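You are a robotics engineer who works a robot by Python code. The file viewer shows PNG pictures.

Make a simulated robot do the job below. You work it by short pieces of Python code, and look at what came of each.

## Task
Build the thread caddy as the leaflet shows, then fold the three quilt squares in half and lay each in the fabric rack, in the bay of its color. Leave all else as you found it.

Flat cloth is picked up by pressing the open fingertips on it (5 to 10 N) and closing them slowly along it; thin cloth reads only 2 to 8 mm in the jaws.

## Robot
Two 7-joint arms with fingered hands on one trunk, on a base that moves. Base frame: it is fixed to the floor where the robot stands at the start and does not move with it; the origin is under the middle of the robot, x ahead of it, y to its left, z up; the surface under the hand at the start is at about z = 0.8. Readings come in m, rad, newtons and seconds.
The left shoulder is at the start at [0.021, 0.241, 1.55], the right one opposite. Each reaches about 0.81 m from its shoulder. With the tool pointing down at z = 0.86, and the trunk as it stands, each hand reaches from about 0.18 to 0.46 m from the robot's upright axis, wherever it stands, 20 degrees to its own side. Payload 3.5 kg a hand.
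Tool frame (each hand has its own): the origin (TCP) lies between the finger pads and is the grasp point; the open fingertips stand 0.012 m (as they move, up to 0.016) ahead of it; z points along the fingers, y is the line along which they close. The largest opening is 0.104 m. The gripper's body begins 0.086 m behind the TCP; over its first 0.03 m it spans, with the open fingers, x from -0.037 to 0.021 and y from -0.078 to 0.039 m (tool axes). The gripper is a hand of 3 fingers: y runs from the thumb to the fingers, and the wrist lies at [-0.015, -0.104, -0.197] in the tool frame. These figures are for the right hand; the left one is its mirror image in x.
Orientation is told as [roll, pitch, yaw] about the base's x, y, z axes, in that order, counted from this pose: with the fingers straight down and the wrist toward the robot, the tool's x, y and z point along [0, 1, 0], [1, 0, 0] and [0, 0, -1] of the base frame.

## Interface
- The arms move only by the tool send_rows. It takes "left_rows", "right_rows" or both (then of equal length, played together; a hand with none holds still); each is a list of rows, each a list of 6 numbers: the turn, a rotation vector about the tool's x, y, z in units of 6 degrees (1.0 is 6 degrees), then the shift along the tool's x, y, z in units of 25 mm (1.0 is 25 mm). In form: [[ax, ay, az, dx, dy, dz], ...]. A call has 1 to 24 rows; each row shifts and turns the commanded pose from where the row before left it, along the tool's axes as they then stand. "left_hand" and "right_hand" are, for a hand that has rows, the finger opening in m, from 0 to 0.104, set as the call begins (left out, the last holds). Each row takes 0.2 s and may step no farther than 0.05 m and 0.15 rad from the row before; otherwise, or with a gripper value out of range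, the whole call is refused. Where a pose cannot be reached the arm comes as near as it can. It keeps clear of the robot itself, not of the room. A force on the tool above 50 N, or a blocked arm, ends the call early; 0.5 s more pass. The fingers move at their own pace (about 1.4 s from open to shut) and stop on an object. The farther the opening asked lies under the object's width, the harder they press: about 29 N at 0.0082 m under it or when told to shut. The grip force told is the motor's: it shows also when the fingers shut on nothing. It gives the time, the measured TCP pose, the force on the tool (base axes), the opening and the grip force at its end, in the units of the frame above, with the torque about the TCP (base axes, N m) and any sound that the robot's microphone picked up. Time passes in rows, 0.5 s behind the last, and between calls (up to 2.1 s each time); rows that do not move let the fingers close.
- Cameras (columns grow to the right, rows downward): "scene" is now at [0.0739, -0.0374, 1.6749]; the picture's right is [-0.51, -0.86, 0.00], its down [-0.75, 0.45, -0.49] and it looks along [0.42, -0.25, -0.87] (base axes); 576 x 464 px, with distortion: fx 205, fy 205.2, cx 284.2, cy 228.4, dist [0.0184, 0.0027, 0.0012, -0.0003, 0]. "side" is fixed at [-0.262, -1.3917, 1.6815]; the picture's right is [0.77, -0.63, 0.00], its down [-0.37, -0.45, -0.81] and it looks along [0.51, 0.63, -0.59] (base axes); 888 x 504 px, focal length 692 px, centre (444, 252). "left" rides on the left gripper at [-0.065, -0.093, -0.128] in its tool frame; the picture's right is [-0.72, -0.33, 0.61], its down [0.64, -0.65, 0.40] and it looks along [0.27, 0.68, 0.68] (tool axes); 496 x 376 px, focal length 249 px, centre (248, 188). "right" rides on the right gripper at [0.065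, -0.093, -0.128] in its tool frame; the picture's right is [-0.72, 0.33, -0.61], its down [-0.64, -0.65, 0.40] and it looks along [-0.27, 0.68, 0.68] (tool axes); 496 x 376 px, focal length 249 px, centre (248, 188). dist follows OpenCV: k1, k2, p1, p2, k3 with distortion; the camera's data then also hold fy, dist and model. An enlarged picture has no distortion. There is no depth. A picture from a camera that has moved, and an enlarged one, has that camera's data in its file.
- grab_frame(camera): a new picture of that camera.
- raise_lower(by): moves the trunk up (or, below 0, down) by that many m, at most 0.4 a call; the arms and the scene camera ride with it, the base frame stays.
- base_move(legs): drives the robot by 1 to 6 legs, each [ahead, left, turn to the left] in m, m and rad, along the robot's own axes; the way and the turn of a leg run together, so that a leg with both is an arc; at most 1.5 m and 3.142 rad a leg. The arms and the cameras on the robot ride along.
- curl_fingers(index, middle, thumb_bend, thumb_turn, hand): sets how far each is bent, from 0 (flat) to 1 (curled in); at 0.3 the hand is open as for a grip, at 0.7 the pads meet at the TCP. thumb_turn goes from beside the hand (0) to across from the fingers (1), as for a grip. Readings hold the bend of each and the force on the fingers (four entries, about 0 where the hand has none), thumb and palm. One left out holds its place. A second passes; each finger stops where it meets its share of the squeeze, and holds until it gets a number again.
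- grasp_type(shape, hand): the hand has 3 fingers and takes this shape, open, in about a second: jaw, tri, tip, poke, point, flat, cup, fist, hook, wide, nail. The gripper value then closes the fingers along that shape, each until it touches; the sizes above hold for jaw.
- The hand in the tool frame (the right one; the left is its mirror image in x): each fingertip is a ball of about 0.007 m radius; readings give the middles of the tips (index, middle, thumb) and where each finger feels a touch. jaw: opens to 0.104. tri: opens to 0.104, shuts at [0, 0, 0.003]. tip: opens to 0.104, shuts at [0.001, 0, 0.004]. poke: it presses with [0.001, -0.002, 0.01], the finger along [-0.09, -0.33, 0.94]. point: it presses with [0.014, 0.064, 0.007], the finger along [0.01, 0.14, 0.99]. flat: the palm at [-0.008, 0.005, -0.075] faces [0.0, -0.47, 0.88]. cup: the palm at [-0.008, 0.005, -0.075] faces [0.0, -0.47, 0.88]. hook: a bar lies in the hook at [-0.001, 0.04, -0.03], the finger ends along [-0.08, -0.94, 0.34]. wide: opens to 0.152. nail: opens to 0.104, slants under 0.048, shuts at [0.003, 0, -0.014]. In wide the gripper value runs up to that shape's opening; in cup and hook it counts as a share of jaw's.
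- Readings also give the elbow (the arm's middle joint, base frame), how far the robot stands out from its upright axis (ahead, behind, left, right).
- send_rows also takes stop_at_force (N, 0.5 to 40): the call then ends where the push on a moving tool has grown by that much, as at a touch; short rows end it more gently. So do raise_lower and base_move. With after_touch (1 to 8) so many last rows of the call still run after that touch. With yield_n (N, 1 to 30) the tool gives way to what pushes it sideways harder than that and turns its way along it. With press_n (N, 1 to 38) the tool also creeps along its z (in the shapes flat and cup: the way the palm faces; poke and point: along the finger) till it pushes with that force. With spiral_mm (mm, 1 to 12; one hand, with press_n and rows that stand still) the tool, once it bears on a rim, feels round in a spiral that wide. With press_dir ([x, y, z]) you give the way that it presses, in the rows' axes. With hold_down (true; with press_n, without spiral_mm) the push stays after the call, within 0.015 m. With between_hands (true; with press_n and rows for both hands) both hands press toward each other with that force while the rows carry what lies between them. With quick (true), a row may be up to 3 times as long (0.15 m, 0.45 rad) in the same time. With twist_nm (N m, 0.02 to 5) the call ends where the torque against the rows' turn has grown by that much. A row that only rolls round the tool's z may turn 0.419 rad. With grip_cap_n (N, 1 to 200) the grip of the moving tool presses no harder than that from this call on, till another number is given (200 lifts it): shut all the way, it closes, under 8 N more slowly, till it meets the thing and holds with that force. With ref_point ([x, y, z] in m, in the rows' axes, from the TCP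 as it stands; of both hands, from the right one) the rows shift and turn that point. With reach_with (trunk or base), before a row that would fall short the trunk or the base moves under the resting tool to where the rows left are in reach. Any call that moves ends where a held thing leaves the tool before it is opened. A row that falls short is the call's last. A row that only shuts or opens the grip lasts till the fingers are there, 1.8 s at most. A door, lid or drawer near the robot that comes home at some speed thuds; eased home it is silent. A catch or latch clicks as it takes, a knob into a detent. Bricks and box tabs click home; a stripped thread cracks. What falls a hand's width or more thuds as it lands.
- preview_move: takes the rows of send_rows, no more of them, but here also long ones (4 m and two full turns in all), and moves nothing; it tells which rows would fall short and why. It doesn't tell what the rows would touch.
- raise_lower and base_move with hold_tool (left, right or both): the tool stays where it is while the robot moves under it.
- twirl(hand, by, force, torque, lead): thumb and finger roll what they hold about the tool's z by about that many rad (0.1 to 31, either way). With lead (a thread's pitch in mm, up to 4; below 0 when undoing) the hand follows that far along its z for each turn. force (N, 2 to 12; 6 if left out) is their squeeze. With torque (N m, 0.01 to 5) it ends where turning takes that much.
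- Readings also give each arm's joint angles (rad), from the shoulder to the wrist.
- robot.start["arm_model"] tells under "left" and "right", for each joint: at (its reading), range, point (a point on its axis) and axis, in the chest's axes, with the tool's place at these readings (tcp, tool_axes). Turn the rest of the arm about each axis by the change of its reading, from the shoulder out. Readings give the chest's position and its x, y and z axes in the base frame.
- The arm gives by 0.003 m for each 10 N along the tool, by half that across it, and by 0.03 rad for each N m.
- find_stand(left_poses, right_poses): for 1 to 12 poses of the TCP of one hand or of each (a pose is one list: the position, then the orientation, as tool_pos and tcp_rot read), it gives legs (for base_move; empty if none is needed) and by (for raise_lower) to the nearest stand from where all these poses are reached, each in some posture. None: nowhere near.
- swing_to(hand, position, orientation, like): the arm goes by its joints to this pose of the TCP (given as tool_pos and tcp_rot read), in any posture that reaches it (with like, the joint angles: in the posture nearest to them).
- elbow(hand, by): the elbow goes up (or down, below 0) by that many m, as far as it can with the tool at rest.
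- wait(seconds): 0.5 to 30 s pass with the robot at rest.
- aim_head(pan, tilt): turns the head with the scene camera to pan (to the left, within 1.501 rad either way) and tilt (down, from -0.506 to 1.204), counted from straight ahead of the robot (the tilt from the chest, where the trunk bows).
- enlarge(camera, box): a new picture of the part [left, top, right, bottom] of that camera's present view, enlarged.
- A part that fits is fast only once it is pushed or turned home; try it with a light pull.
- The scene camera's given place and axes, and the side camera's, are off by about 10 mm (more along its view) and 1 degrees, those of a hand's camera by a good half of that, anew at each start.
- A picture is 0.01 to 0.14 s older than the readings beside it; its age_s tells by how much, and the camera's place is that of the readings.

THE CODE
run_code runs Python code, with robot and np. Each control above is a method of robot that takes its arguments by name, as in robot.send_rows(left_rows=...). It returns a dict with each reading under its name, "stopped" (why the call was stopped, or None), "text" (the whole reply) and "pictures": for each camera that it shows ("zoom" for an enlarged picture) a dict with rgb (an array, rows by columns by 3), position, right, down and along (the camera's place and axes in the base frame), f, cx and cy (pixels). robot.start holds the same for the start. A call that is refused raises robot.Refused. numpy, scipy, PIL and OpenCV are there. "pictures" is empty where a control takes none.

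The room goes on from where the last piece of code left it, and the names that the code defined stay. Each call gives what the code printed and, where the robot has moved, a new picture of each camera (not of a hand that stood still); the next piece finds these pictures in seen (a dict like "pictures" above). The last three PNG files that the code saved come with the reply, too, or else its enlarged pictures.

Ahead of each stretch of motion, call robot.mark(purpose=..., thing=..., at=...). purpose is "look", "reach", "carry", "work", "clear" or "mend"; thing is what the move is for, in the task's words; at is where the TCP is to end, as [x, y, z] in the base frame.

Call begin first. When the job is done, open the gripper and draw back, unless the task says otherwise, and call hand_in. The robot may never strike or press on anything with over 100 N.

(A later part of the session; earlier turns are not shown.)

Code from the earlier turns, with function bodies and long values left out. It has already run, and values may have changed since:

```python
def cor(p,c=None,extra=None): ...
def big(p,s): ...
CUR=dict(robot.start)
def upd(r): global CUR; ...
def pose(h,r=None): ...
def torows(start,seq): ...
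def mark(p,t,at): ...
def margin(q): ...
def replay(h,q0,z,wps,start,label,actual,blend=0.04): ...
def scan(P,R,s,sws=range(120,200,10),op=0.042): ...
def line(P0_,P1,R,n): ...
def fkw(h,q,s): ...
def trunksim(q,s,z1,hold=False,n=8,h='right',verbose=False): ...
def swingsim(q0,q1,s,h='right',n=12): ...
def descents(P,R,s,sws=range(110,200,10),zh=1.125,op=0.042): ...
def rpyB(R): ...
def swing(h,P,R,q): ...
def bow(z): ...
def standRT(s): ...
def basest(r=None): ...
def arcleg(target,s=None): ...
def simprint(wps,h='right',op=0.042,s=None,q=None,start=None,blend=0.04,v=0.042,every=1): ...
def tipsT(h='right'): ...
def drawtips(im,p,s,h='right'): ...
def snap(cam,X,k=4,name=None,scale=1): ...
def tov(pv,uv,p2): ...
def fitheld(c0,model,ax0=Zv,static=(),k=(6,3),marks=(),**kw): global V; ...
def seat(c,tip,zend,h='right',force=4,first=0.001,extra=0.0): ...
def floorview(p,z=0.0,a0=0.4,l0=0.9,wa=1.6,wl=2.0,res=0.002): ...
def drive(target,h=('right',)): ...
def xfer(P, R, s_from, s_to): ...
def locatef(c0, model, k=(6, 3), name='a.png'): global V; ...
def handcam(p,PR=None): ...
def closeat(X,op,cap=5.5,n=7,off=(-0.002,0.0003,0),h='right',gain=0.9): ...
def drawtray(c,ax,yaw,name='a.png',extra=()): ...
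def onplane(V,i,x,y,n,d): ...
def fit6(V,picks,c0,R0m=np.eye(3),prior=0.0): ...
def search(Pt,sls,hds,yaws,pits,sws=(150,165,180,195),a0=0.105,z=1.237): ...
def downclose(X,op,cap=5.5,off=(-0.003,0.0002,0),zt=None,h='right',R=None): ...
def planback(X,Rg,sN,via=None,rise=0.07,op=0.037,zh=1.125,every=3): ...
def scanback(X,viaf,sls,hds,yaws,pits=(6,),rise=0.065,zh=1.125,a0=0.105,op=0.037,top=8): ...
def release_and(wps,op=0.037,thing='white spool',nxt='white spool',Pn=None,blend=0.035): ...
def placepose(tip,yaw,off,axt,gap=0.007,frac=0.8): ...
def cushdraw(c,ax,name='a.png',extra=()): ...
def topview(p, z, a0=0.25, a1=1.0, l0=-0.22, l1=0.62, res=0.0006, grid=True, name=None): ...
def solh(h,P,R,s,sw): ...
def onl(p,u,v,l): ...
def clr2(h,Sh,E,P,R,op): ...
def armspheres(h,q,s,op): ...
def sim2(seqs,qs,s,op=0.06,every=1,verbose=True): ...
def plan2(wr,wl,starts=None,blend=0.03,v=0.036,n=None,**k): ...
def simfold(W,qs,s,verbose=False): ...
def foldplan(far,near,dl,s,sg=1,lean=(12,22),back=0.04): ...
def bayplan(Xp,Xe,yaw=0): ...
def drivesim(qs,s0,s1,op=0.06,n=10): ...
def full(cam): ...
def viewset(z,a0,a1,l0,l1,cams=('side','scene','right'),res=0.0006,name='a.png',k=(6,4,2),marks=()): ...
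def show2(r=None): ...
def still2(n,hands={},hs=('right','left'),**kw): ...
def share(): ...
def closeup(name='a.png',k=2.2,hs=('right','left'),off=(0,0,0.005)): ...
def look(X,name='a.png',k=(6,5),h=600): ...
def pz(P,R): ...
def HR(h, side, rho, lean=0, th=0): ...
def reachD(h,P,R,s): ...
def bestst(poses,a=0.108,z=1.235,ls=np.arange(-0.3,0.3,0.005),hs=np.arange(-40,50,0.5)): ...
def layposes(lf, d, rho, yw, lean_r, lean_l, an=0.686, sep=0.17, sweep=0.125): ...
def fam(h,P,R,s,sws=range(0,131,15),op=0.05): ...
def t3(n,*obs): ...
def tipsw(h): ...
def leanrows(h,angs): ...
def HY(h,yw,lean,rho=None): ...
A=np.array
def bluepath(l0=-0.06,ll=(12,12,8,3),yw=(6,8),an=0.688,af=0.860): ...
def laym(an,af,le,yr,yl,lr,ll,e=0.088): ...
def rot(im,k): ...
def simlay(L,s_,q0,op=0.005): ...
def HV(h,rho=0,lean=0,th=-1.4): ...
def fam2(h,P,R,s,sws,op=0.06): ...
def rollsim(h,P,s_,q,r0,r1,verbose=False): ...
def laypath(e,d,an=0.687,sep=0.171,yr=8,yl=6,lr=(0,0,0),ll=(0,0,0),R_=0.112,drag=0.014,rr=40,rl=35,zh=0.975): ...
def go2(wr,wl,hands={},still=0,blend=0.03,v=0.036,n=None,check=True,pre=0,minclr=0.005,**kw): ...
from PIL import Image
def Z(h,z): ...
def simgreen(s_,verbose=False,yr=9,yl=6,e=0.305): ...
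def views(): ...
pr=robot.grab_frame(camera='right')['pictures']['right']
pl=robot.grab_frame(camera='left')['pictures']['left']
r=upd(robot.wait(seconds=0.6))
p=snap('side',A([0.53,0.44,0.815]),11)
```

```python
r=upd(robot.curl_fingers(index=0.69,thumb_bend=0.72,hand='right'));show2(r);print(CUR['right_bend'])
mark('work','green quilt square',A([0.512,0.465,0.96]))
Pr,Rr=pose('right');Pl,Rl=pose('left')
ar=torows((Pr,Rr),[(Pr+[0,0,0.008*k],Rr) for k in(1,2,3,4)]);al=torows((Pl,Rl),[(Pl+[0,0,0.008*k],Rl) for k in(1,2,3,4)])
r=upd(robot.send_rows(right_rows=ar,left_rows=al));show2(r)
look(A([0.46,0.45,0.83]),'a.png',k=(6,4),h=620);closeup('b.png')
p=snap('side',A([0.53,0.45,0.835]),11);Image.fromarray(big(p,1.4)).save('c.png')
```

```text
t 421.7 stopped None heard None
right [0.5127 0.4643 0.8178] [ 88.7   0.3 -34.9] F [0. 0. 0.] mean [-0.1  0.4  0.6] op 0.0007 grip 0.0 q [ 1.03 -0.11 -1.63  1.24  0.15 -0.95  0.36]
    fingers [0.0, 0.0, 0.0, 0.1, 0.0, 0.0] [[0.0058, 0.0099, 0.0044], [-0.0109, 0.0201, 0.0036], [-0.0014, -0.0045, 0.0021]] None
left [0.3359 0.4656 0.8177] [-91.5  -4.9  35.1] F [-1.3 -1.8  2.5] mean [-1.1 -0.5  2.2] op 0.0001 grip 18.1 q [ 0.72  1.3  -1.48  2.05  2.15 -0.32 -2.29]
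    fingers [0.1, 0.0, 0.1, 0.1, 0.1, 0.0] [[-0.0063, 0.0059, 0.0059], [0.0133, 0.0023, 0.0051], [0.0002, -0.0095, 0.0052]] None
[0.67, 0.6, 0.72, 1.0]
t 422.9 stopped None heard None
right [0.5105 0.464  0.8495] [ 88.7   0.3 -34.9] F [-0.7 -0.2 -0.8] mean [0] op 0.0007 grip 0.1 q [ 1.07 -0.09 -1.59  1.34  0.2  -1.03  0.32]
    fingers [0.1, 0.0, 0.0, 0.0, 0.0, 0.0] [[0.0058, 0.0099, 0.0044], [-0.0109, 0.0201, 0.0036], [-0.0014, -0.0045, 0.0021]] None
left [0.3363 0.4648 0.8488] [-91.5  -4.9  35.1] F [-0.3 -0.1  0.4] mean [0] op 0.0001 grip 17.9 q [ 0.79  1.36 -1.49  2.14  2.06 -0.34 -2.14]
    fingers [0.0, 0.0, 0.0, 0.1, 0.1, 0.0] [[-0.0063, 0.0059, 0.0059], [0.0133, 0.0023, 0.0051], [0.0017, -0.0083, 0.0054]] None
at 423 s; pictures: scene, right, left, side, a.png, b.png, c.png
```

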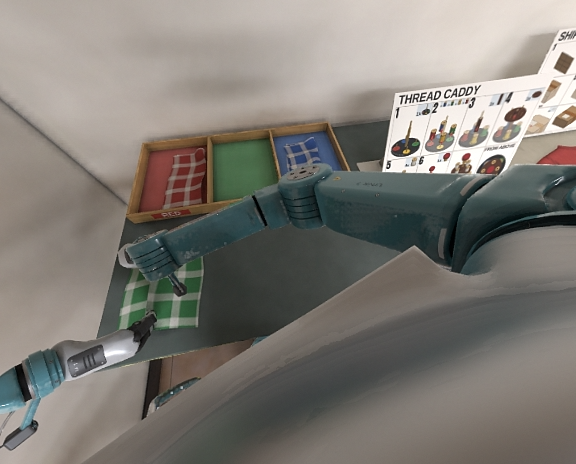

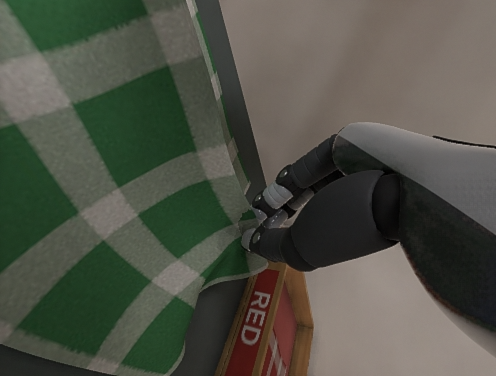

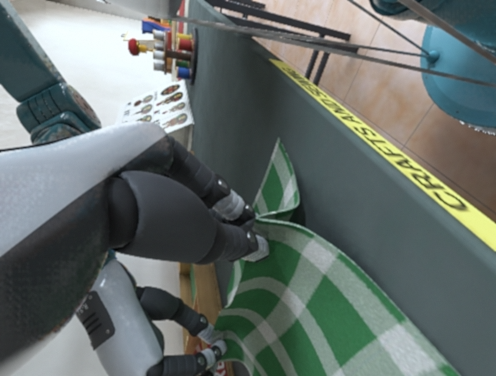

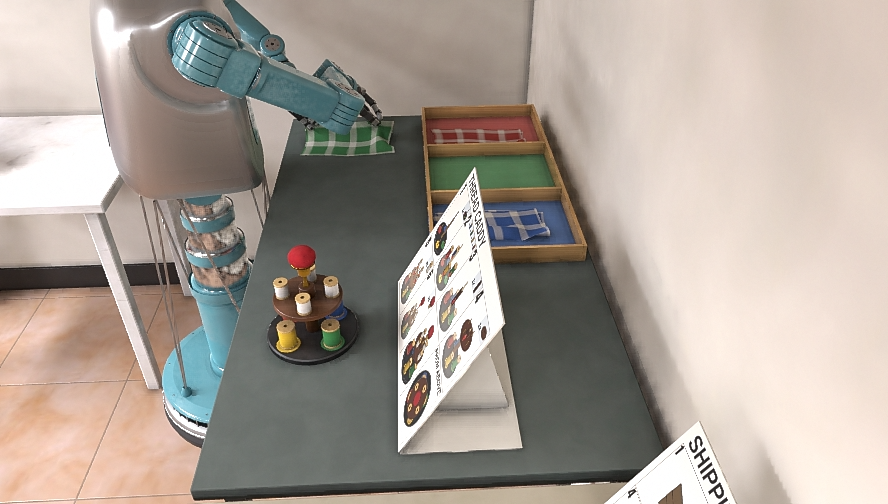

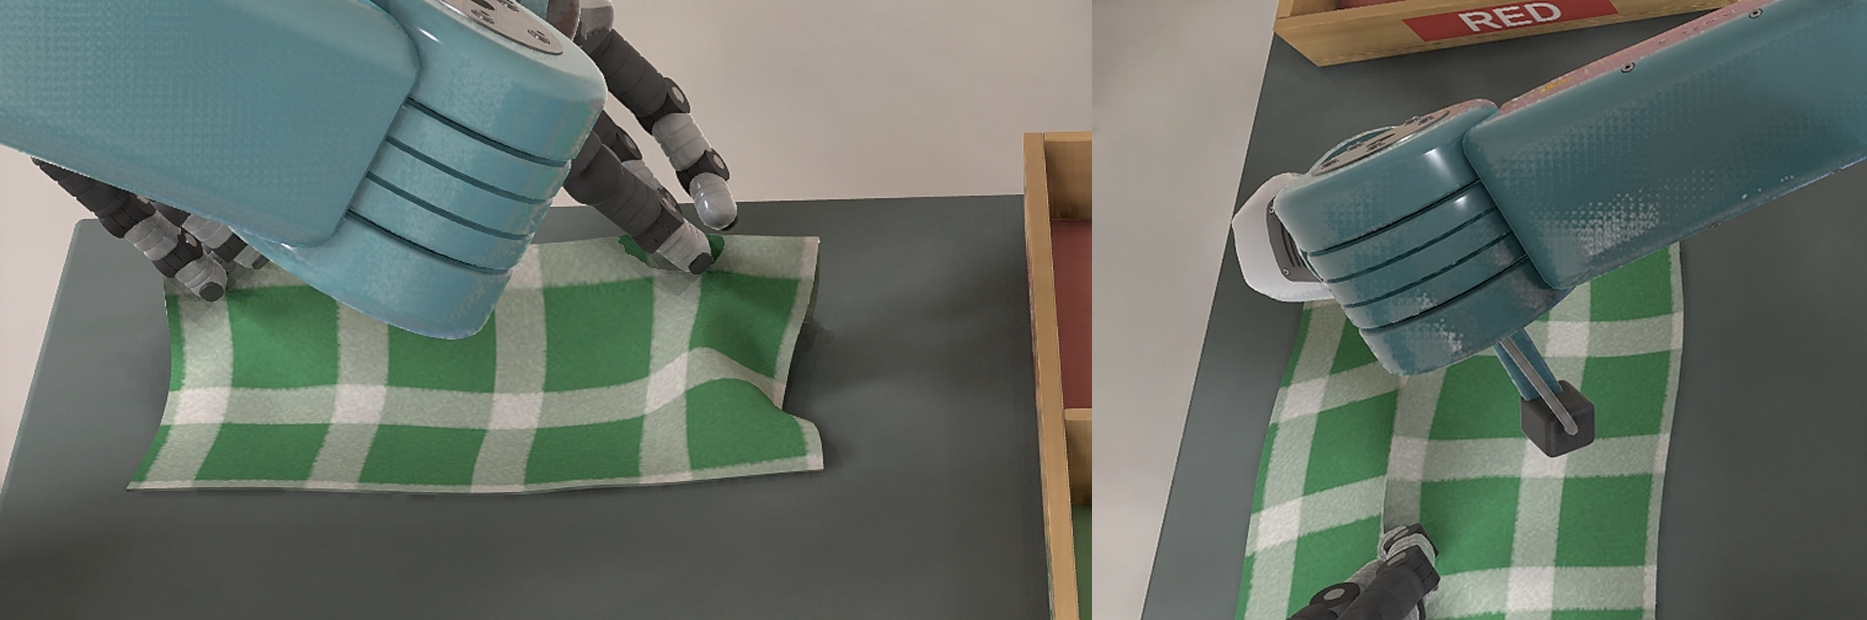

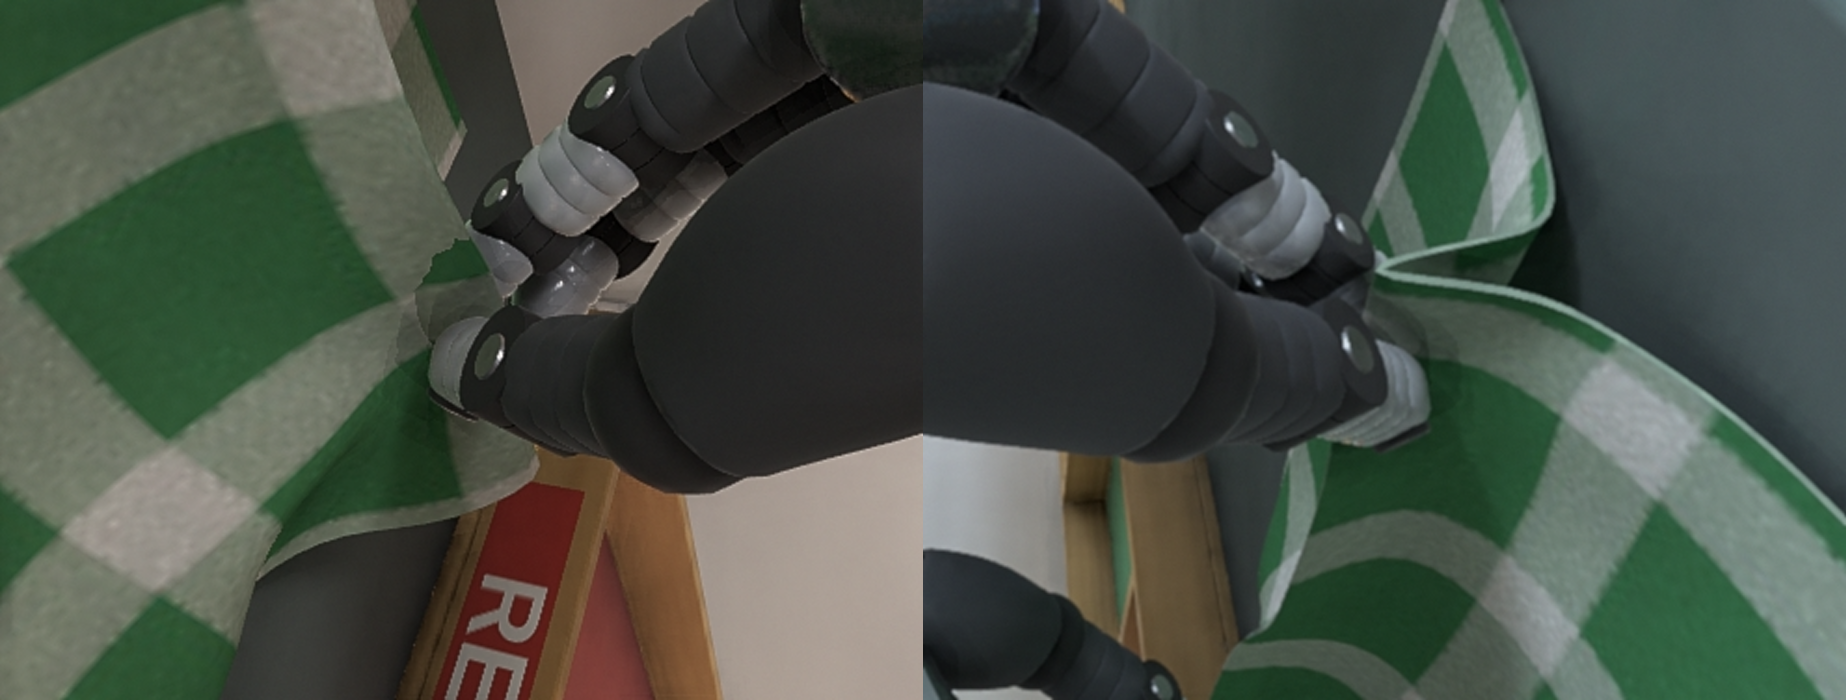

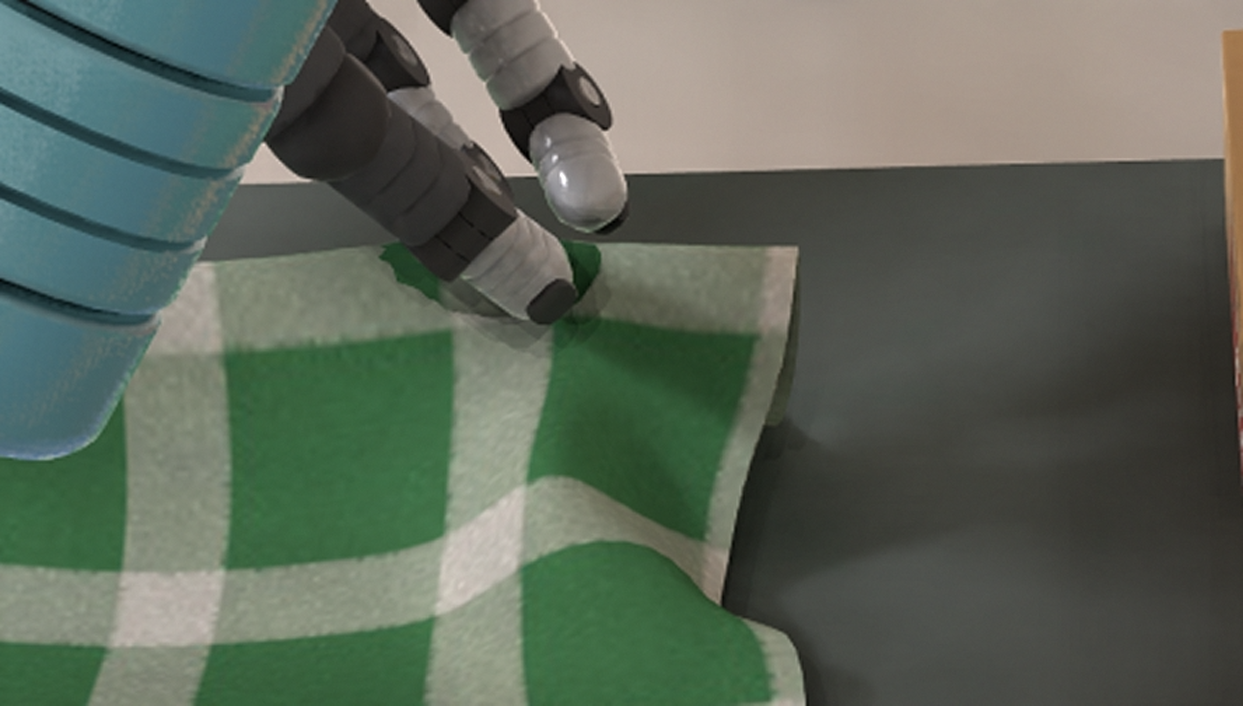

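```python
Pr,Rr=pose('right');Pl,Rl=pose('left')
r=go2([(A([0.5135,0.464,0.962]),Rr)],[(A([0.3365,0.465,0.962]),Rl)],v=0.02,still=1)
look(A([0.44,0.46,0.89]),'a.png',k=(5,3),h=620)
pr=robot.grab_frame(camera='right')['pictures']['right'];pl=robot.grab_frame(camera='left')['pictures']['left']
Image.fromarray(np.hstack([big(pr,1.9),big(pl,1.9)])).save('b.png')
```

```text
{'err': 0.0, 'clr': 0.09, 'torso': 0.073, 'arms': 0.059, 'margin': 0.116, 'q6': 0.349, 'D': 0.486}
t 425.0 stopped None heard None
right [0.5152 0.4641 0.9627] [ 88.7   0.3 -34.9] F [-0.6  0.5  0.5] mean [0] op 0.0007 grip 0.1 q [ 1.3  -0.06 -1.52  1.56  0.43 -1.24  0.3 ]
    fingers [0.0, 0.1, 0.0, 0.0, 0.0, 0.0] [[0.0058, 0.0099, 0.0044], [-0.0109, 0.0201, 0.0036], [-0.0014, -0.0045, 0.0021]] None
left [0.3378 0.4663 0.963 ] [-91.5  -4.9  35.1] F [-0.2 -0.1 -0.2] mean [0] op 0.0001 grip 17.9 q [ 0.98  1.56 -1.35  2.39  1.98 -0.51 -1.79]
    fingers [0.0, 0.0, 0.0, 0.0, 0.0, 0.1] [[-0.0063, 0.0059, 0.0059], [0.0133, 0.0023, 0.0051], [0.0017, -0.0083, 0.0054]] None
   miss {'right': array([1.7, 0.1, 0.7]), 'left': array([1.3, 1.3, 1. ])}
at 426 s; pictures: scene, right, left, side, a.png, b.png
```

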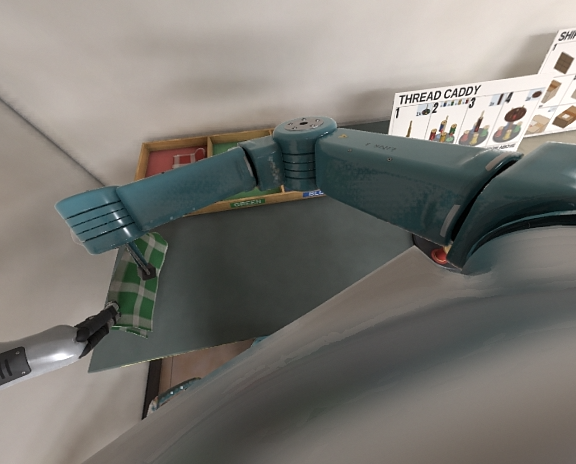

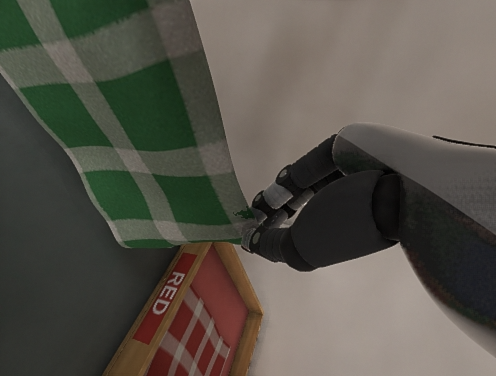

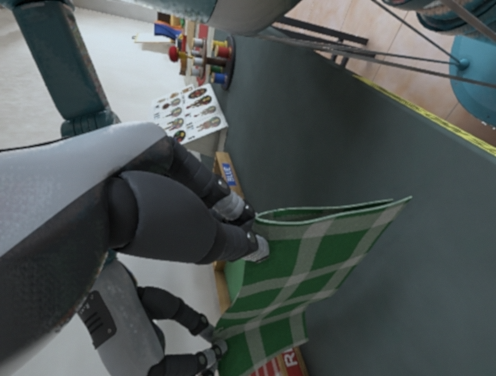

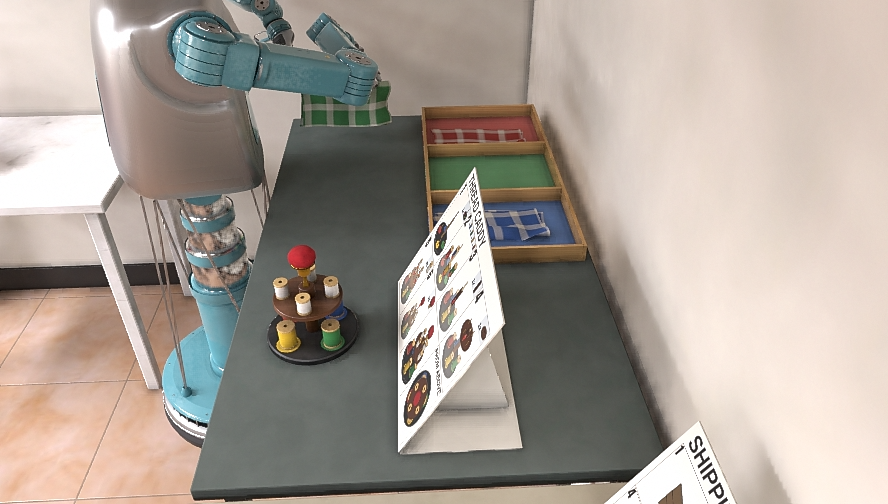

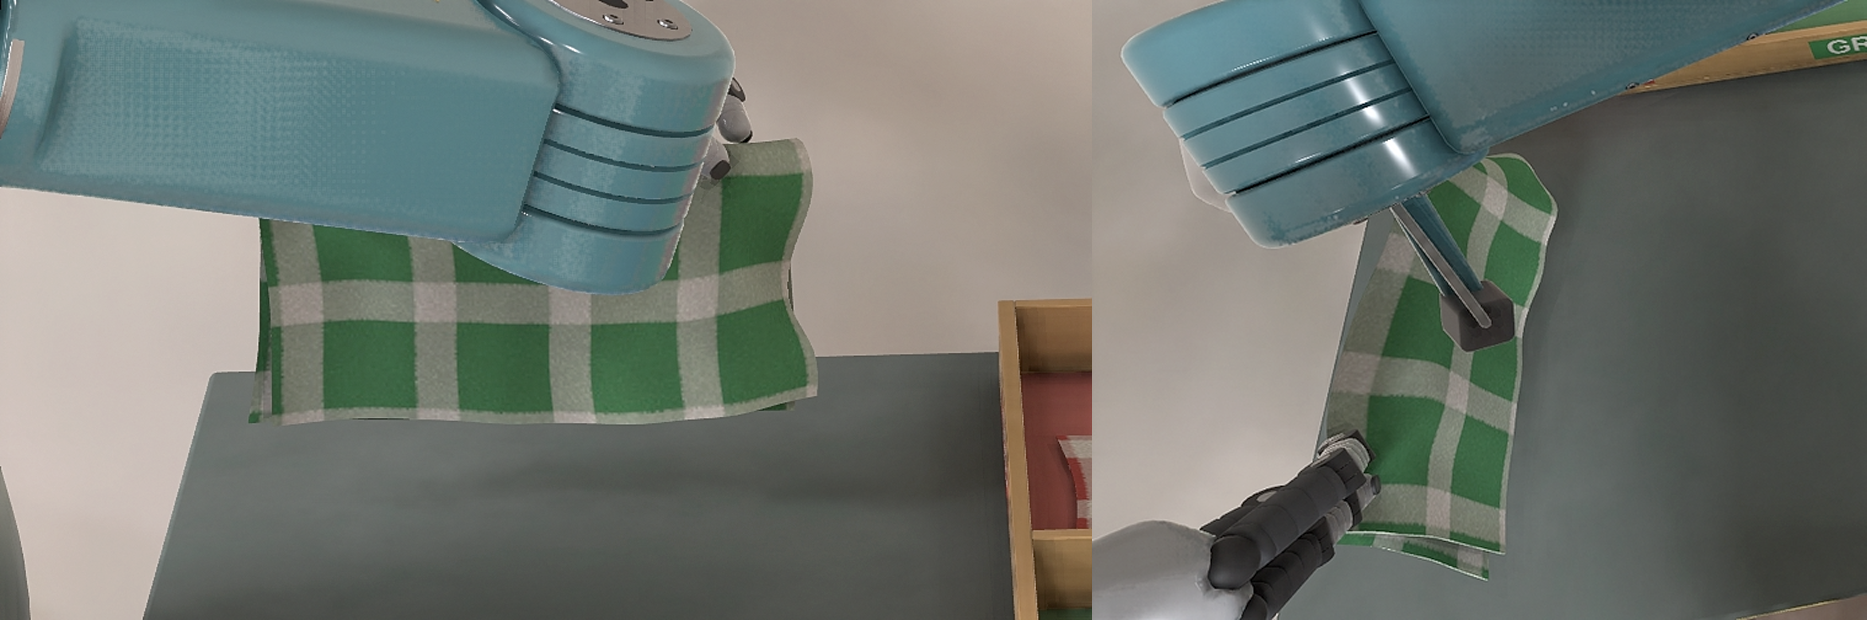

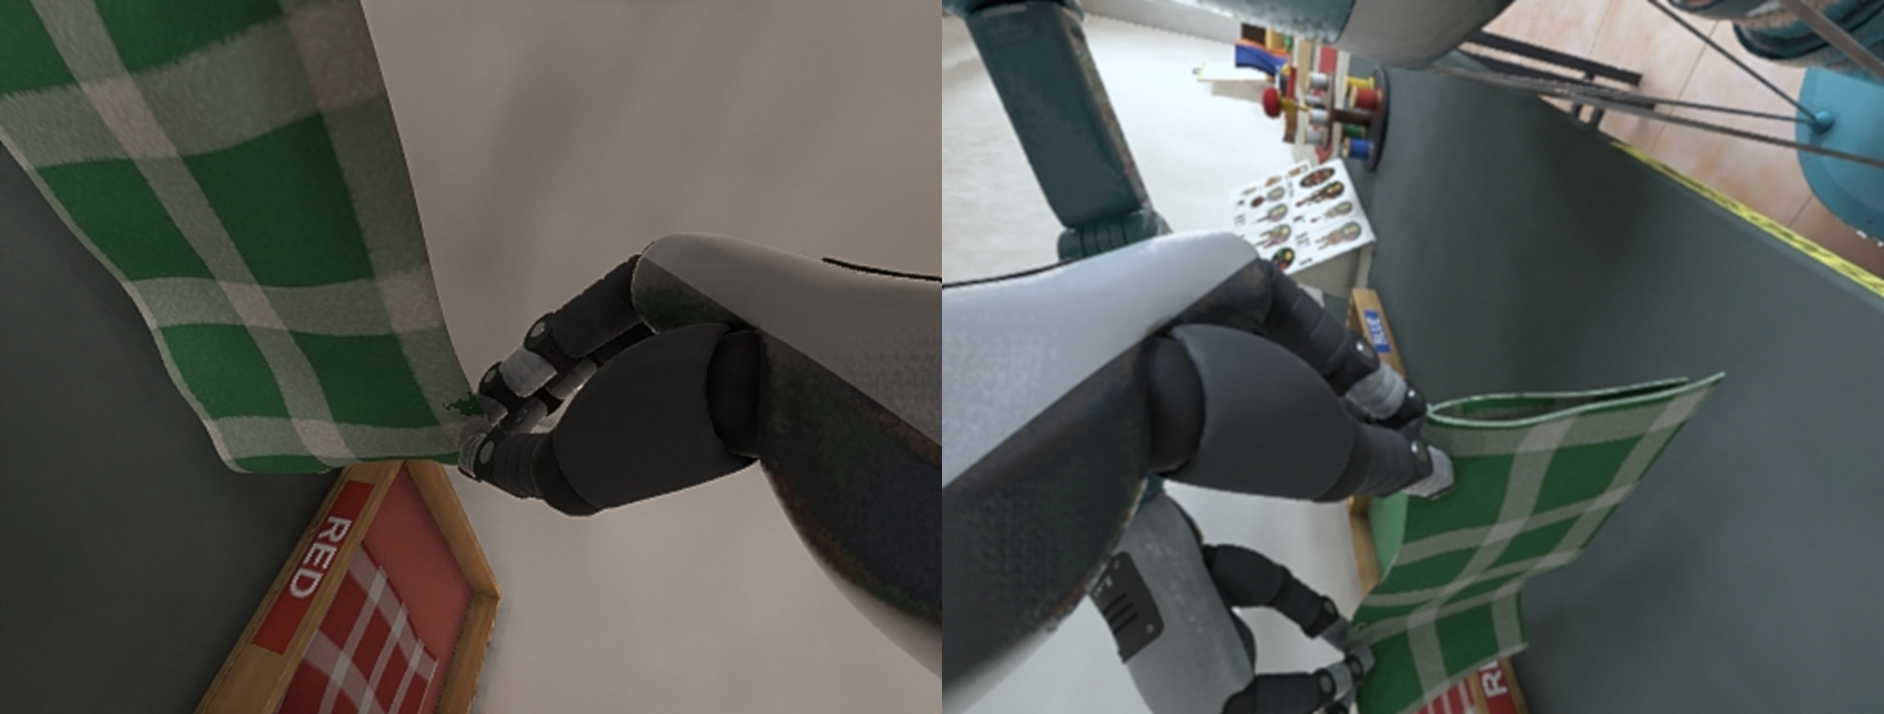

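```python
ps=snap('side',A([0.44,0.46,0.89]),6.5);pc=snap('scene',A([0.44,0.46,0.87]),3.3)
Image.fromarray(big(ps,2)).save('a.png');Image.fromarray(big(pc,2.4)).save('b.png')
```

```text
at 427 s; pictures: a.png, b.png
```

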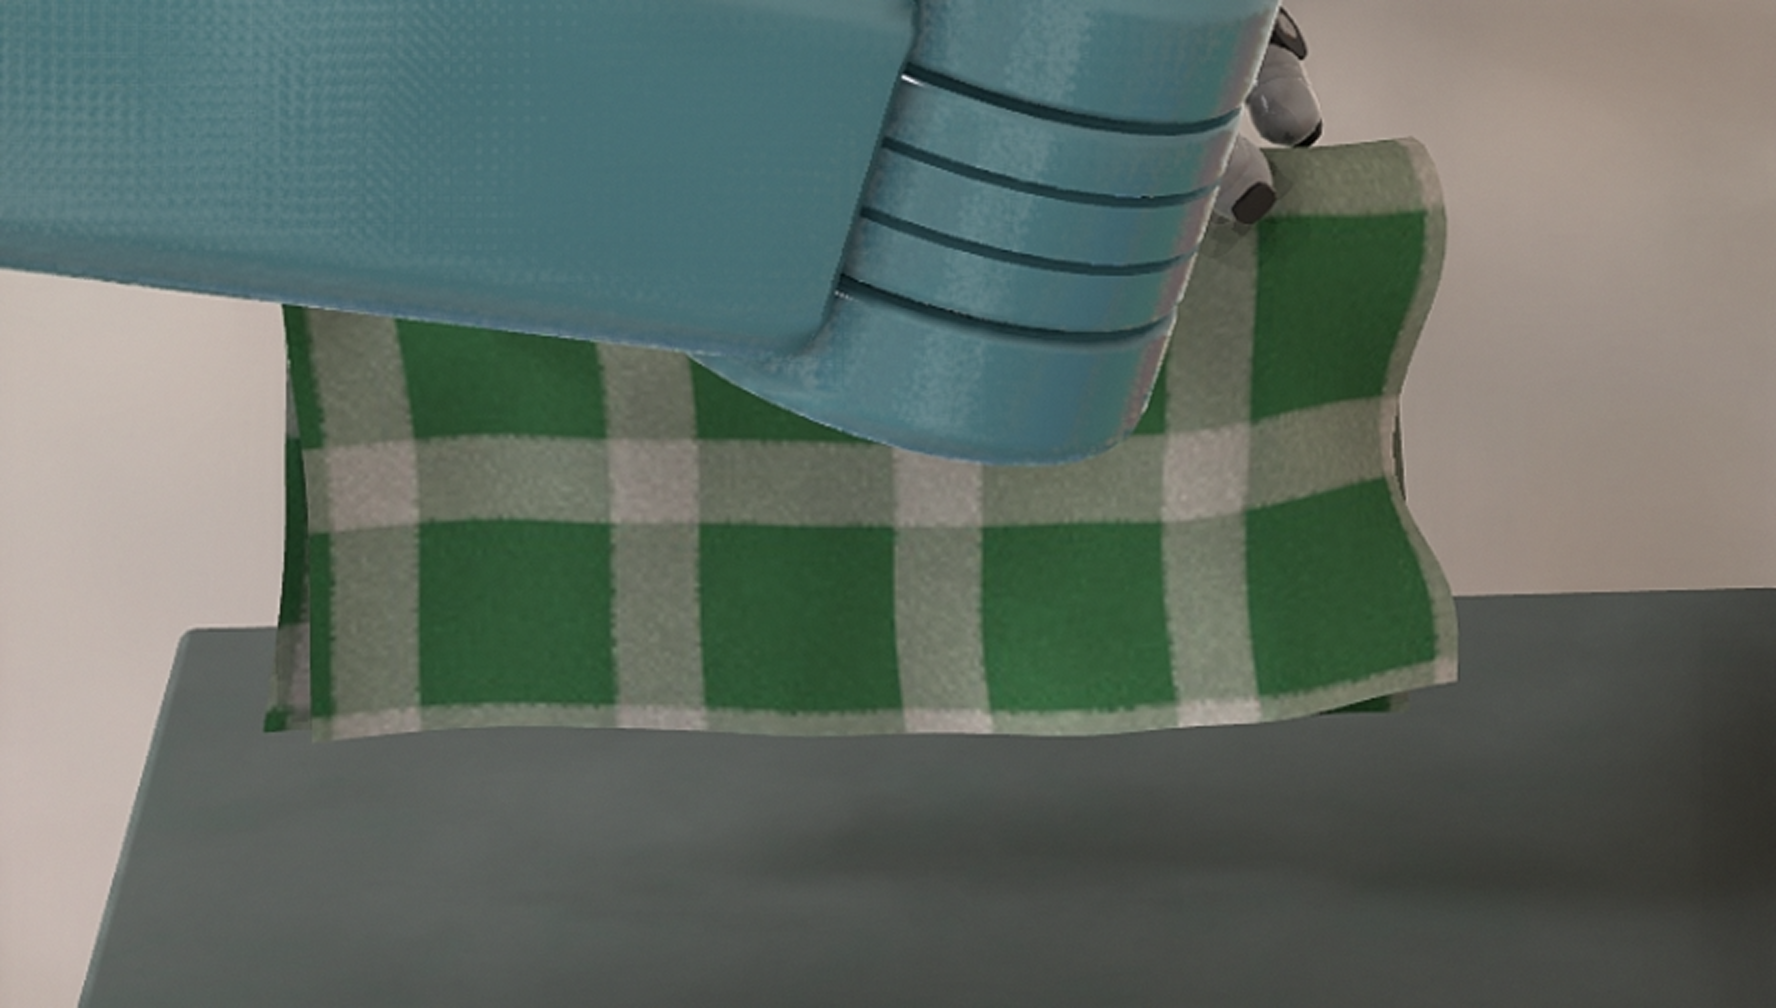

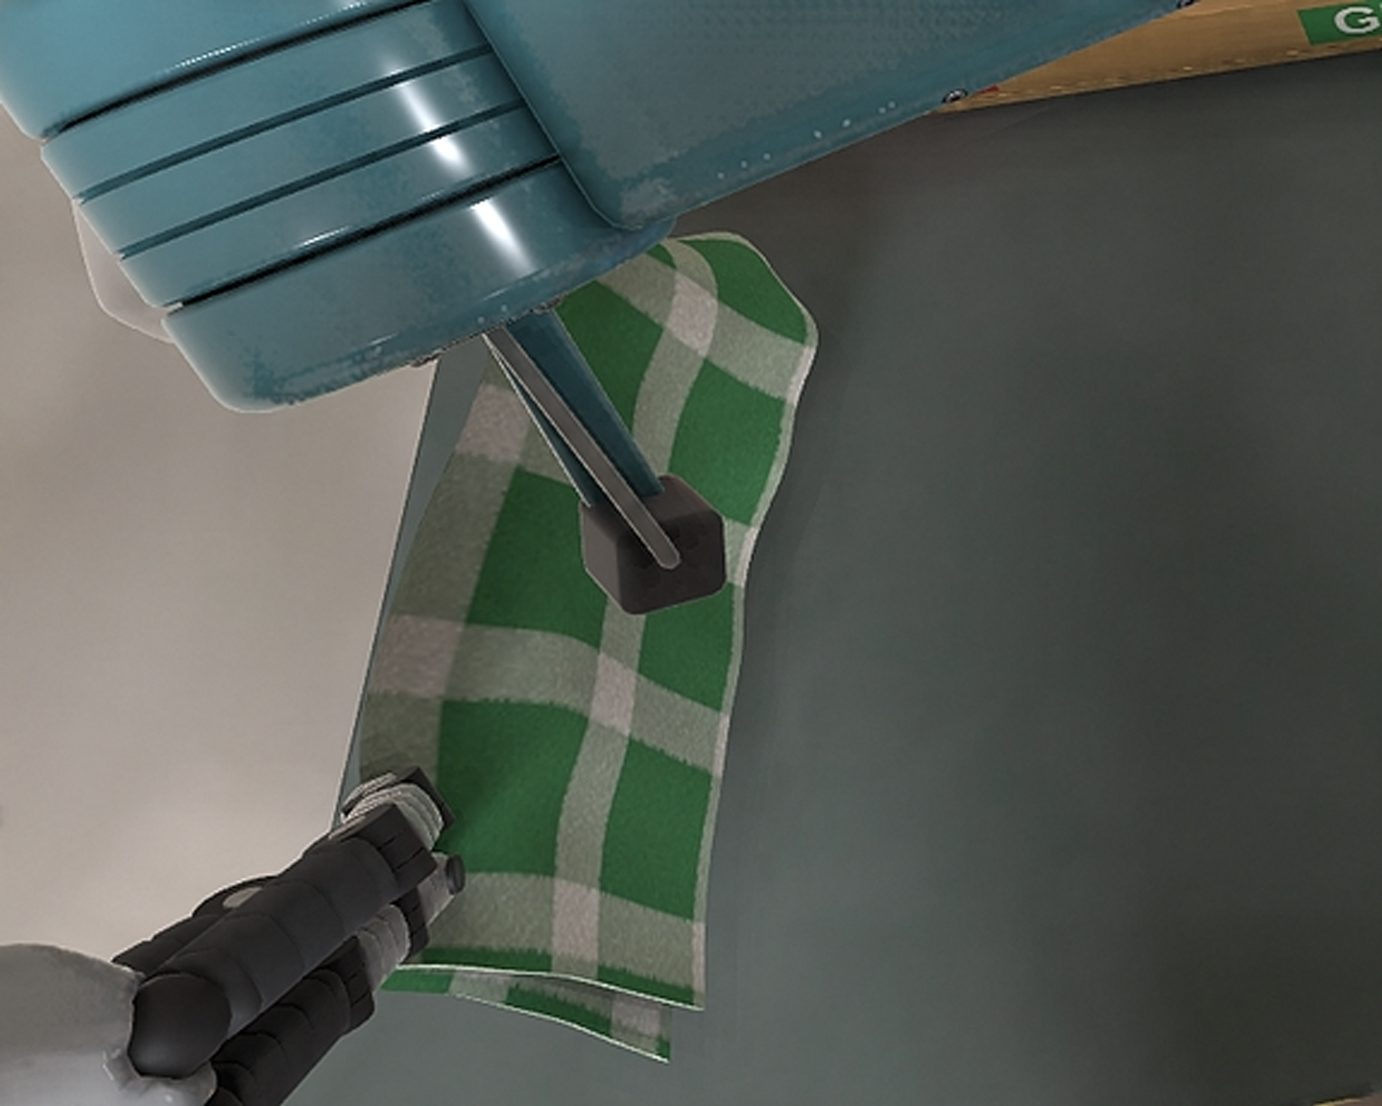

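```python
a_,b_=cor(ps),cor(pc)
t3('near -l',(a_,2,313,741),(b_,2.4,704,1009));t3('near +l',(a_,2,263,731),(b_,2.4,668,1061));t3('far -l',(a_,2,1457,681),(b_,2.4,745,236))
t3('stripe4 bottom',(a_,2,1260,722),(b_,2.4,818,343));t3('stripe3 bottom',(a_,2,992,733),(b_,2.4,755,527));t3('stripe2',(a_,2,707,731),(b_,2.4,729,715))
s0=basest();q0={h:A(CUR[h+'_joint angles']) for h in('right','left')};st0={h:pose(h) for h in q0}
def simrest(an=0.689,sep=0.177,yr=9,yl=6,rr=41,rl=35,e=0.30,lr=0,ll=0,verbose=False,zc=0.978):
    af=an+sep
    def stage(name,wr,wl,qs,st,op,**k):
        sq=plan2(wr,wl,st,**k);q2,w=sim2(sq,qs,s0,op,verbose=verbose,every=2);print('  ',name,len(sq['right']),w,'\n       R',q2['right'].round(2),'L',q2['left'].round(2));return q2,{h:sq[h][-1] for h in sq}
    q,st=stage('carry',[(A([af,e,zc]),HY('right',yr,lr,rr))],[(A([an,e,zc]),HY('left',yl,ll,rl))],q0,st0,0.005,v=0.028)
    LL=[(e,0.928),(e-0.038,0.91),(e-0.088,0.878),(e-0.135,0.835)]
    q,st=stage('lay',[(A([af,l,z]),HY('right',yr,lr,rr)) for l,z in LL],[(A([an,l,z]),HY('left',yl,ll,rl)) for l,z in LL],q,st,0.005,v=0.017,blend=0.02)
for k in[dict(),dict(rr=38),dict(rr=43,yr=5),dict(rr=44,yr=9),dict(rr=41,yr=12)]:
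    print(k);simrest(**k)
```

```text
near -l [0.3149 0.4526 0.8441] [0.0003 0.0003]
near +l [0.3033 0.4618 0.8423] [0.0002 0.0002]
far -l [0.5586 0.463  0.8497] [0.0046 0.0046]
stripe4 bottom [0.5152 0.4358 0.8515] [0.0007 0.0007]
stripe3 bottom [0.4575 0.4556 0.8409] [0.0006 0.0006]
stripe2 [0.3972 0.4561 0.8425] [0.0001 0.0001]
{}
   carry 16 {'err': 0.0, 'clr': 0.087, 'torso': 0.095, 'arms': 0.026, 'margin': 0.131, 'q6': 0.524, 'D': 0.564} 
       R [ 1.46  0.19 -1.43  0.7   1.12 -0.56 -0.68] L [ 1.36  0.2  -1.33  1.23  1.42 -0.78 -1.13]
   lay 15 {'err': 0.0, 'clr': 0.011, 'torso': 0.046, 'arms': 0.026, 'margin': 0.13, 'q6': 0.277, 'D': 0.573} 
       R [ 1.18  0.45 -1.43  0.76  1.38 -0.28 -1.04] L [ 1.12 -0.27 -1.42  0.64  1.36 -0.51 -1.32]
{'rr': 38}
   carry 16 {'err': 0.0, 'clr': 0.087, 'torso': 0.095, 'arms': 0.03, 'margin': 0.131, 'q6': 0.524, 'D': 0.57} 
       R [ 1.46  0.16 -1.37  0.62  1.22 -0.6  -0.8 ] L [ 1.36  0.2  -1.33  1.23  1.42 -0.78 -1.13]
   lay 15 {'err': 0.0, 'clr': 0.011, 'torso': 0.046, 'arms': 0.03, 'margin': 0.13, 'q6': 0.369, 'D': 0.578} 
       R [ 1.16  0.42 -1.3   0.7   1.46 -0.37 -1.2 ] L [ 1.12 -0.27 -1.42  0.64  1.36 -0.51 -1.32]
{'rr': 43, 'yr': 5}
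   carry 16 {'err': 0.0, 'clr': 0.087, 'torso': 0.095, 'arms': 0.035, 'margin': 0.131, 'q6': 0.516, 'D': 0.562} 
       R [ 1.46  0.23 -1.46  0.74  1.2  -0.52 -0.78] L [ 1.36  0.2  -1.33  1.23  1.42 -0.78 -1.13]
   lay 15 {'err': 0.0, 'clr': 0.011, 'torso': 0.046, 'arms': 0.035, 'margin': 0.13, 'q6': 0.273, 'D': 0.571} 
       R [ 1.16  0.46 -1.37  0.75  1.57 -0.27 -1.34] L [ 1.12 -0.27 -1.42  0.64  1.36 -0.51 -1.32]
{'rr': 44, 'yr': 9}
   carry 16 {'err': 0.0, 'clr': 0.087, 'torso': 0.095, 'arms': 0.022, 'margin': 0.131, 'q6': 0.524, 'D': 0.559} 
       R [ 1.45  0.22 -1.48  0.77  1.01 -0.53 -0.55] L [ 1.36  0.2  -1.33  1.23  1.42 -0.78 -1.13]
   lay 15 {'err': 0.0, 'clr': 0.011, 'torso': 0.046, 'arms': 0.022, 'margin': 0.13, 'q6': 0.183, 'D': 0.569} 
       R [ 1.22  0.47 -1.59  0.8   1.17 -0.18 -0.74] L [ 1.12 -0.27 -1.42  0.64  1.36 -0.51 -1.32]
{'rr': 41, 'yr': 12}
   carry 16 {'err': 0.0, 'clr': 0.087, 'torso': 0.095, 'arms': 0.018, 'margin': 0.131, 'q6': 0.524, 'D': 0.564} 
       R [ 1.45  0.18 -1.43  0.71  1.02 -0.59 -0.55] L [ 1.36  0.2  -1.33  1.23  1.42 -0.78 -1.13]
   lay 15 {'err': 0.0, 'clr': 0.011, 'torso': 0.046, 'arms': 0.018, 'margin': 0.13, 'q6': 0.267, 'D': 0.572} 
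       R [ 1.2   0.45 -1.48  0.78  1.15 -0.27 -0.74] L [ 1.12 -0.27 -1.42  0.64  1.36 -0.51 -1.32]
at 427 s; pictures: none, as the robot has not moved
```

```python
AN,AF=0.690,0.8665
RR_,RL_=HY('right',8,-2,41),HY('left',5,0,35)
LL=[(0.318,0.928),(0.28,0.918),(0.24,0.902),(0.20,0.875),(0.163,0.835)]
wr=[(A([0.53,0.461,0.976]),HV('right',35,0)),(A([AF,0.318,0.978]),RR_)];wl=[(A([0.353,0.462,0.976]),HV('left',35,5)),(A([AN,0.318,0.978]),RL_)]
sq=plan2(wr,wl,v=0.028);q2,w=sim2(sq,q0,s0,0.005,verbose=False);print(w,len(sq['right']))
sep=[np.linalg.norm(a[0]-b[0]) for a,b in zip(sq['right'],sq['left'])];print(np.round(sep,4))
sq2=plan2([(A([AF,l,z]),RR_) for l,z in LL],[(A([AN,l,z]),RL_) for l,z in LL],{h:sq[h][-1] for h in sq},v=0.017,blend=0.02);q3,w=sim2(sq2,q2,s0,0.005,verbose=True,every=3);print(w,len(sq2['right']))
```

```text
{'err': 0.0, 'clr': 0.086, 'torso': 0.094, 'arms': 0.029, 'margin': 0.127, 'q6': 0.521, 'D': 0.571} 16
[0.1773 0.1774 0.1773 0.1772 0.1772 0.1771 0.177  0.177  0.1769 0.1768 0.1768 0.1767 0.1766 0.1766 0.1765 0.1765]
r [0.866 0.318 0.97 ] [ 82.  -2. -41.] [ 1.4  0.1 -1.4  0.6  1.2 -0.5 -0.8] sw78 e0.000 0.116 r2 tor0.12 | l [0.69  0.318 0.97 ] [-85.   0.  35.] [ 1.3  0.2 -1.3  1.2  1.5 -0.8 -1.2] sw72 e0.000 0.119 r2 tor0.14 | arms 0.029
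r [0.866 0.31  0.926] [ 82.  -2. -41.] [ 1.4  0.1 -1.4  0.4  1.3 -0.4 -1. ] sw75 e0.000 0.074 r2 tor0.11 | l [0.69  0.31  0.926] [-85.   0.  35.] [ 1.3  0.2 -1.3  1.1  1.5 -0.7 -1.3] sw71 e0.000 0.077 r2 tor0.13 | arms 0.029
r [0.866 0.264 0.912] [ 82.  -2. -41.] [ 1.3  0.3 -1.4  0.7  1.2 -0.4 -0.8] sw80 e0.000 0.081 r2 tor0.14 | l [0.69  0.264 0.912] [-85.   0.  35.] [ 1.3  0.1 -1.4  1.1  1.4 -0.7 -1.2] sw71 e0.000 0.069 rf tor0.11 | arms 0.029
r [0.866 0.222 0.89 ] [ 82.  -2. -41.] [ 1.3  0.4 -1.4  0.8  1.2 -0.4 -0.8] sw82 e0.000 0.081 r1 tor0.16 | l [0.69  0.222 0.89 ] [-85.   0.  35.] [ 1.2 -0.  -1.4  1.   1.3 -0.6 -1.2] sw70 e0.000 0.051 rf tor0.09 | arms 0.029
r [0.866 0.185 0.859] [ 82.  -2. -41.] [ 1.2  0.5 -1.4  0.8  1.3 -0.3 -1. ] sw83 e0.000 0.043 r1 tor0.16 | l [0.69  0.185 0.859] [-85.   0.  35.] [ 1.2 -0.2 -1.4  0.8  1.4 -0.6 -1.2] sw67 e0.000 0.032 rf tor0.07 | arms 0.029
r [0.866 0.163 0.835] [ 82.  -2. -41.] [ 1.2  0.5 -1.4  0.7  1.5 -0.3 -1.2] sw81 e0.000 0.022 r1 tor0.16 | l [0.69  0.163 0.835] [-85.   0.  35.] [ 1.1 -0.3 -1.4  0.6  1.4 -0.5 -1.4] sw63 e0.000 0.011 rf tor0.04 | arms 0.029
{'err': 0.0, 'clr': 0.011, 'torso': 0.043, 'arms': 0.029, 'margin': 0.112, 'q6': 0.272, 'D': 0.579} 16
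at 427 s; pictures: none, as the robot has not moved
```

```python
for AN,rr,yr,lr,e in[(0.688,43,7,-3,0.312),(0.688,44,6,-4,0.312),(0.688,42,8,-5,0.312)]:
    AF=AN+0.1765;RR_,RL_=HY('right',yr,lr,rr),HY('left',5,0,35)
    LL=[(e,0.928),(0.277,0.918),(0.24,0.902),(0.20,0.875),(0.164,0.835)]
    wr=[(A([0.53,0.461,0.976]),HV('right',35,0)),(A([AF,0.316,0.978]),RR_)];wl=[(A([0.353,0.462,0.976]),HV('left',35,5)),(A([AN,0.316,0.978]),RL_)]
    sq=plan2(wr,wl,v=0.028);q2,w=sim2(sq,q0,s0,0.005,verbose=False);print(w)
    sq2=plan2([(A([AF,l,z]),RR_) for l,z in LL],[(A([AN,l,z]),RL_) for l,z in LL],{h:sq[h][-1] for h in sq},v=0.017,blend=0.02);q3,w=sim2(sq2,q2,s0,0.005,verbose=False);print('   ',w,q3['right'].round(2))
```

```text
{'err': 0.0, 'clr': 0.086, 'torso': 0.094, 'arms': 0.03, 'margin': 0.127, 'q6': 0.476, 'D': 0.564}
    {'err': 0.0, 'clr': 0.01, 'torso': 0.046, 'arms': 0.03, 'margin': 0.129, 'q6': 0.185, 'D': 0.571} [ 1.17  0.48 -1.46  0.79  1.6  -0.19 -1.25]
{'err': 0.0, 'clr': 0.086, 'torso': 0.094, 'arms': 0.033, 'margin': 0.127, 'q6': 0.437, 'D': 0.562}
    {'err': 0.0, 'clr': 0.01, 'torso': 0.046, 'arms': 0.033, 'margin': 0.129, 'q6': 0.149, 'D': 0.569} [ 1.15  0.49 -1.43  0.79  1.73 -0.17 -1.41]
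{'err': 0.0, 'clr': 0.086, 'torso': 0.094, 'arms': 0.029, 'margin': 0.127, 'q6': 0.458, 'D': 0.563}
    {'err': 0.0, 'clr': 0.01, 'torso': 0.046, 'arms': 0.029, 'margin': 0.129, 'q6': 0.177, 'D': 0.57} [ 1.15  0.48 -1.42  0.78  1.66 -0.19 -1.31]
at 427 s; pictures: none, as the robot has not moved
```

```python
AN=0.689;AF=AN+0.1765;RR_,RL_=HY('right',8,-3,42),HY('left',5,0,35)
mark('carry','green quilt square',A([AF,0.164,0.835]))
wr=[(A([0.53,0.461,0.976]),HV('right',35,0)),(A([AF,0.316,0.978]),RR_)];wl=[(A([0.353,0.462,0.976]),HV('left',35,5)),(A([AN,0.316,0.978]),RL_)]
r=go2(wr,wl,v=0.028)
ps=snap('side',A([0.79,0.30,0.89]),6);pc=snap('scene',A([0.79,0.30,0.87]),4.5)
Image.fromarray(big(ps,1.8)).save('a.png');Image.fromarray(big(pc,2.2)).save('b.png')
pr=robot.grab_frame(camera='right')['pictures']['right'];pl=robot.grab_frame(camera='left')['pictures']['left']
Image.fromarray(np.hstack([big(pr,1.9),big(pl,1.9)])).save('c.png')
```

```text
{'err': 0.0, 'clr': 0.086, 'torso': 0.094, 'arms': 0.03, 'margin': 0.127, 'q6': 0.493, 'D': 0.566}
t 430.6 stopped None heard None
right [0.8637 0.3162 0.9767] [ 82.   -3.2 -41.8] F [-0.2 -0.2  0.4] mean [0] op 0.0007 grip 0.1 q [ 1.43  0.18 -1.41  0.7   1.11 -0.49 -0.67]
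    fingers [0.0, 0.0, 0.0, 0.0, 0.1, 0.0] [[0.0058, 0.0099, 0.0044], [-0.0109, 0.0201, 0.0036], [-0.0014, -0.0045, 0.0021]] None
left [0.6879 0.3152 0.9772] [-85.   -0.1  35. ] F [ 0.1  0.1 -0.5] mean [0] op 0.0001 grip 18.2 q [ 1.37  0.24 -1.36  1.22  1.51 -0.76 -1.2 ]
    fingers [0.0, 0.0, 0.1, 0.0, 0.0, 0.1] [[-0.0063, 0.0059, 0.0059], [0.0133, 0.0023, 0.0051], [0.0017, -0.0083, 0.0054]] None
   miss {'right': array([-1.8,  0.2, -1.3]), 'left': array([-1.1, -0.8, -0.8])}
at 432 s; pictures: scene, right, left, side, a.png, b.png, c.png
```

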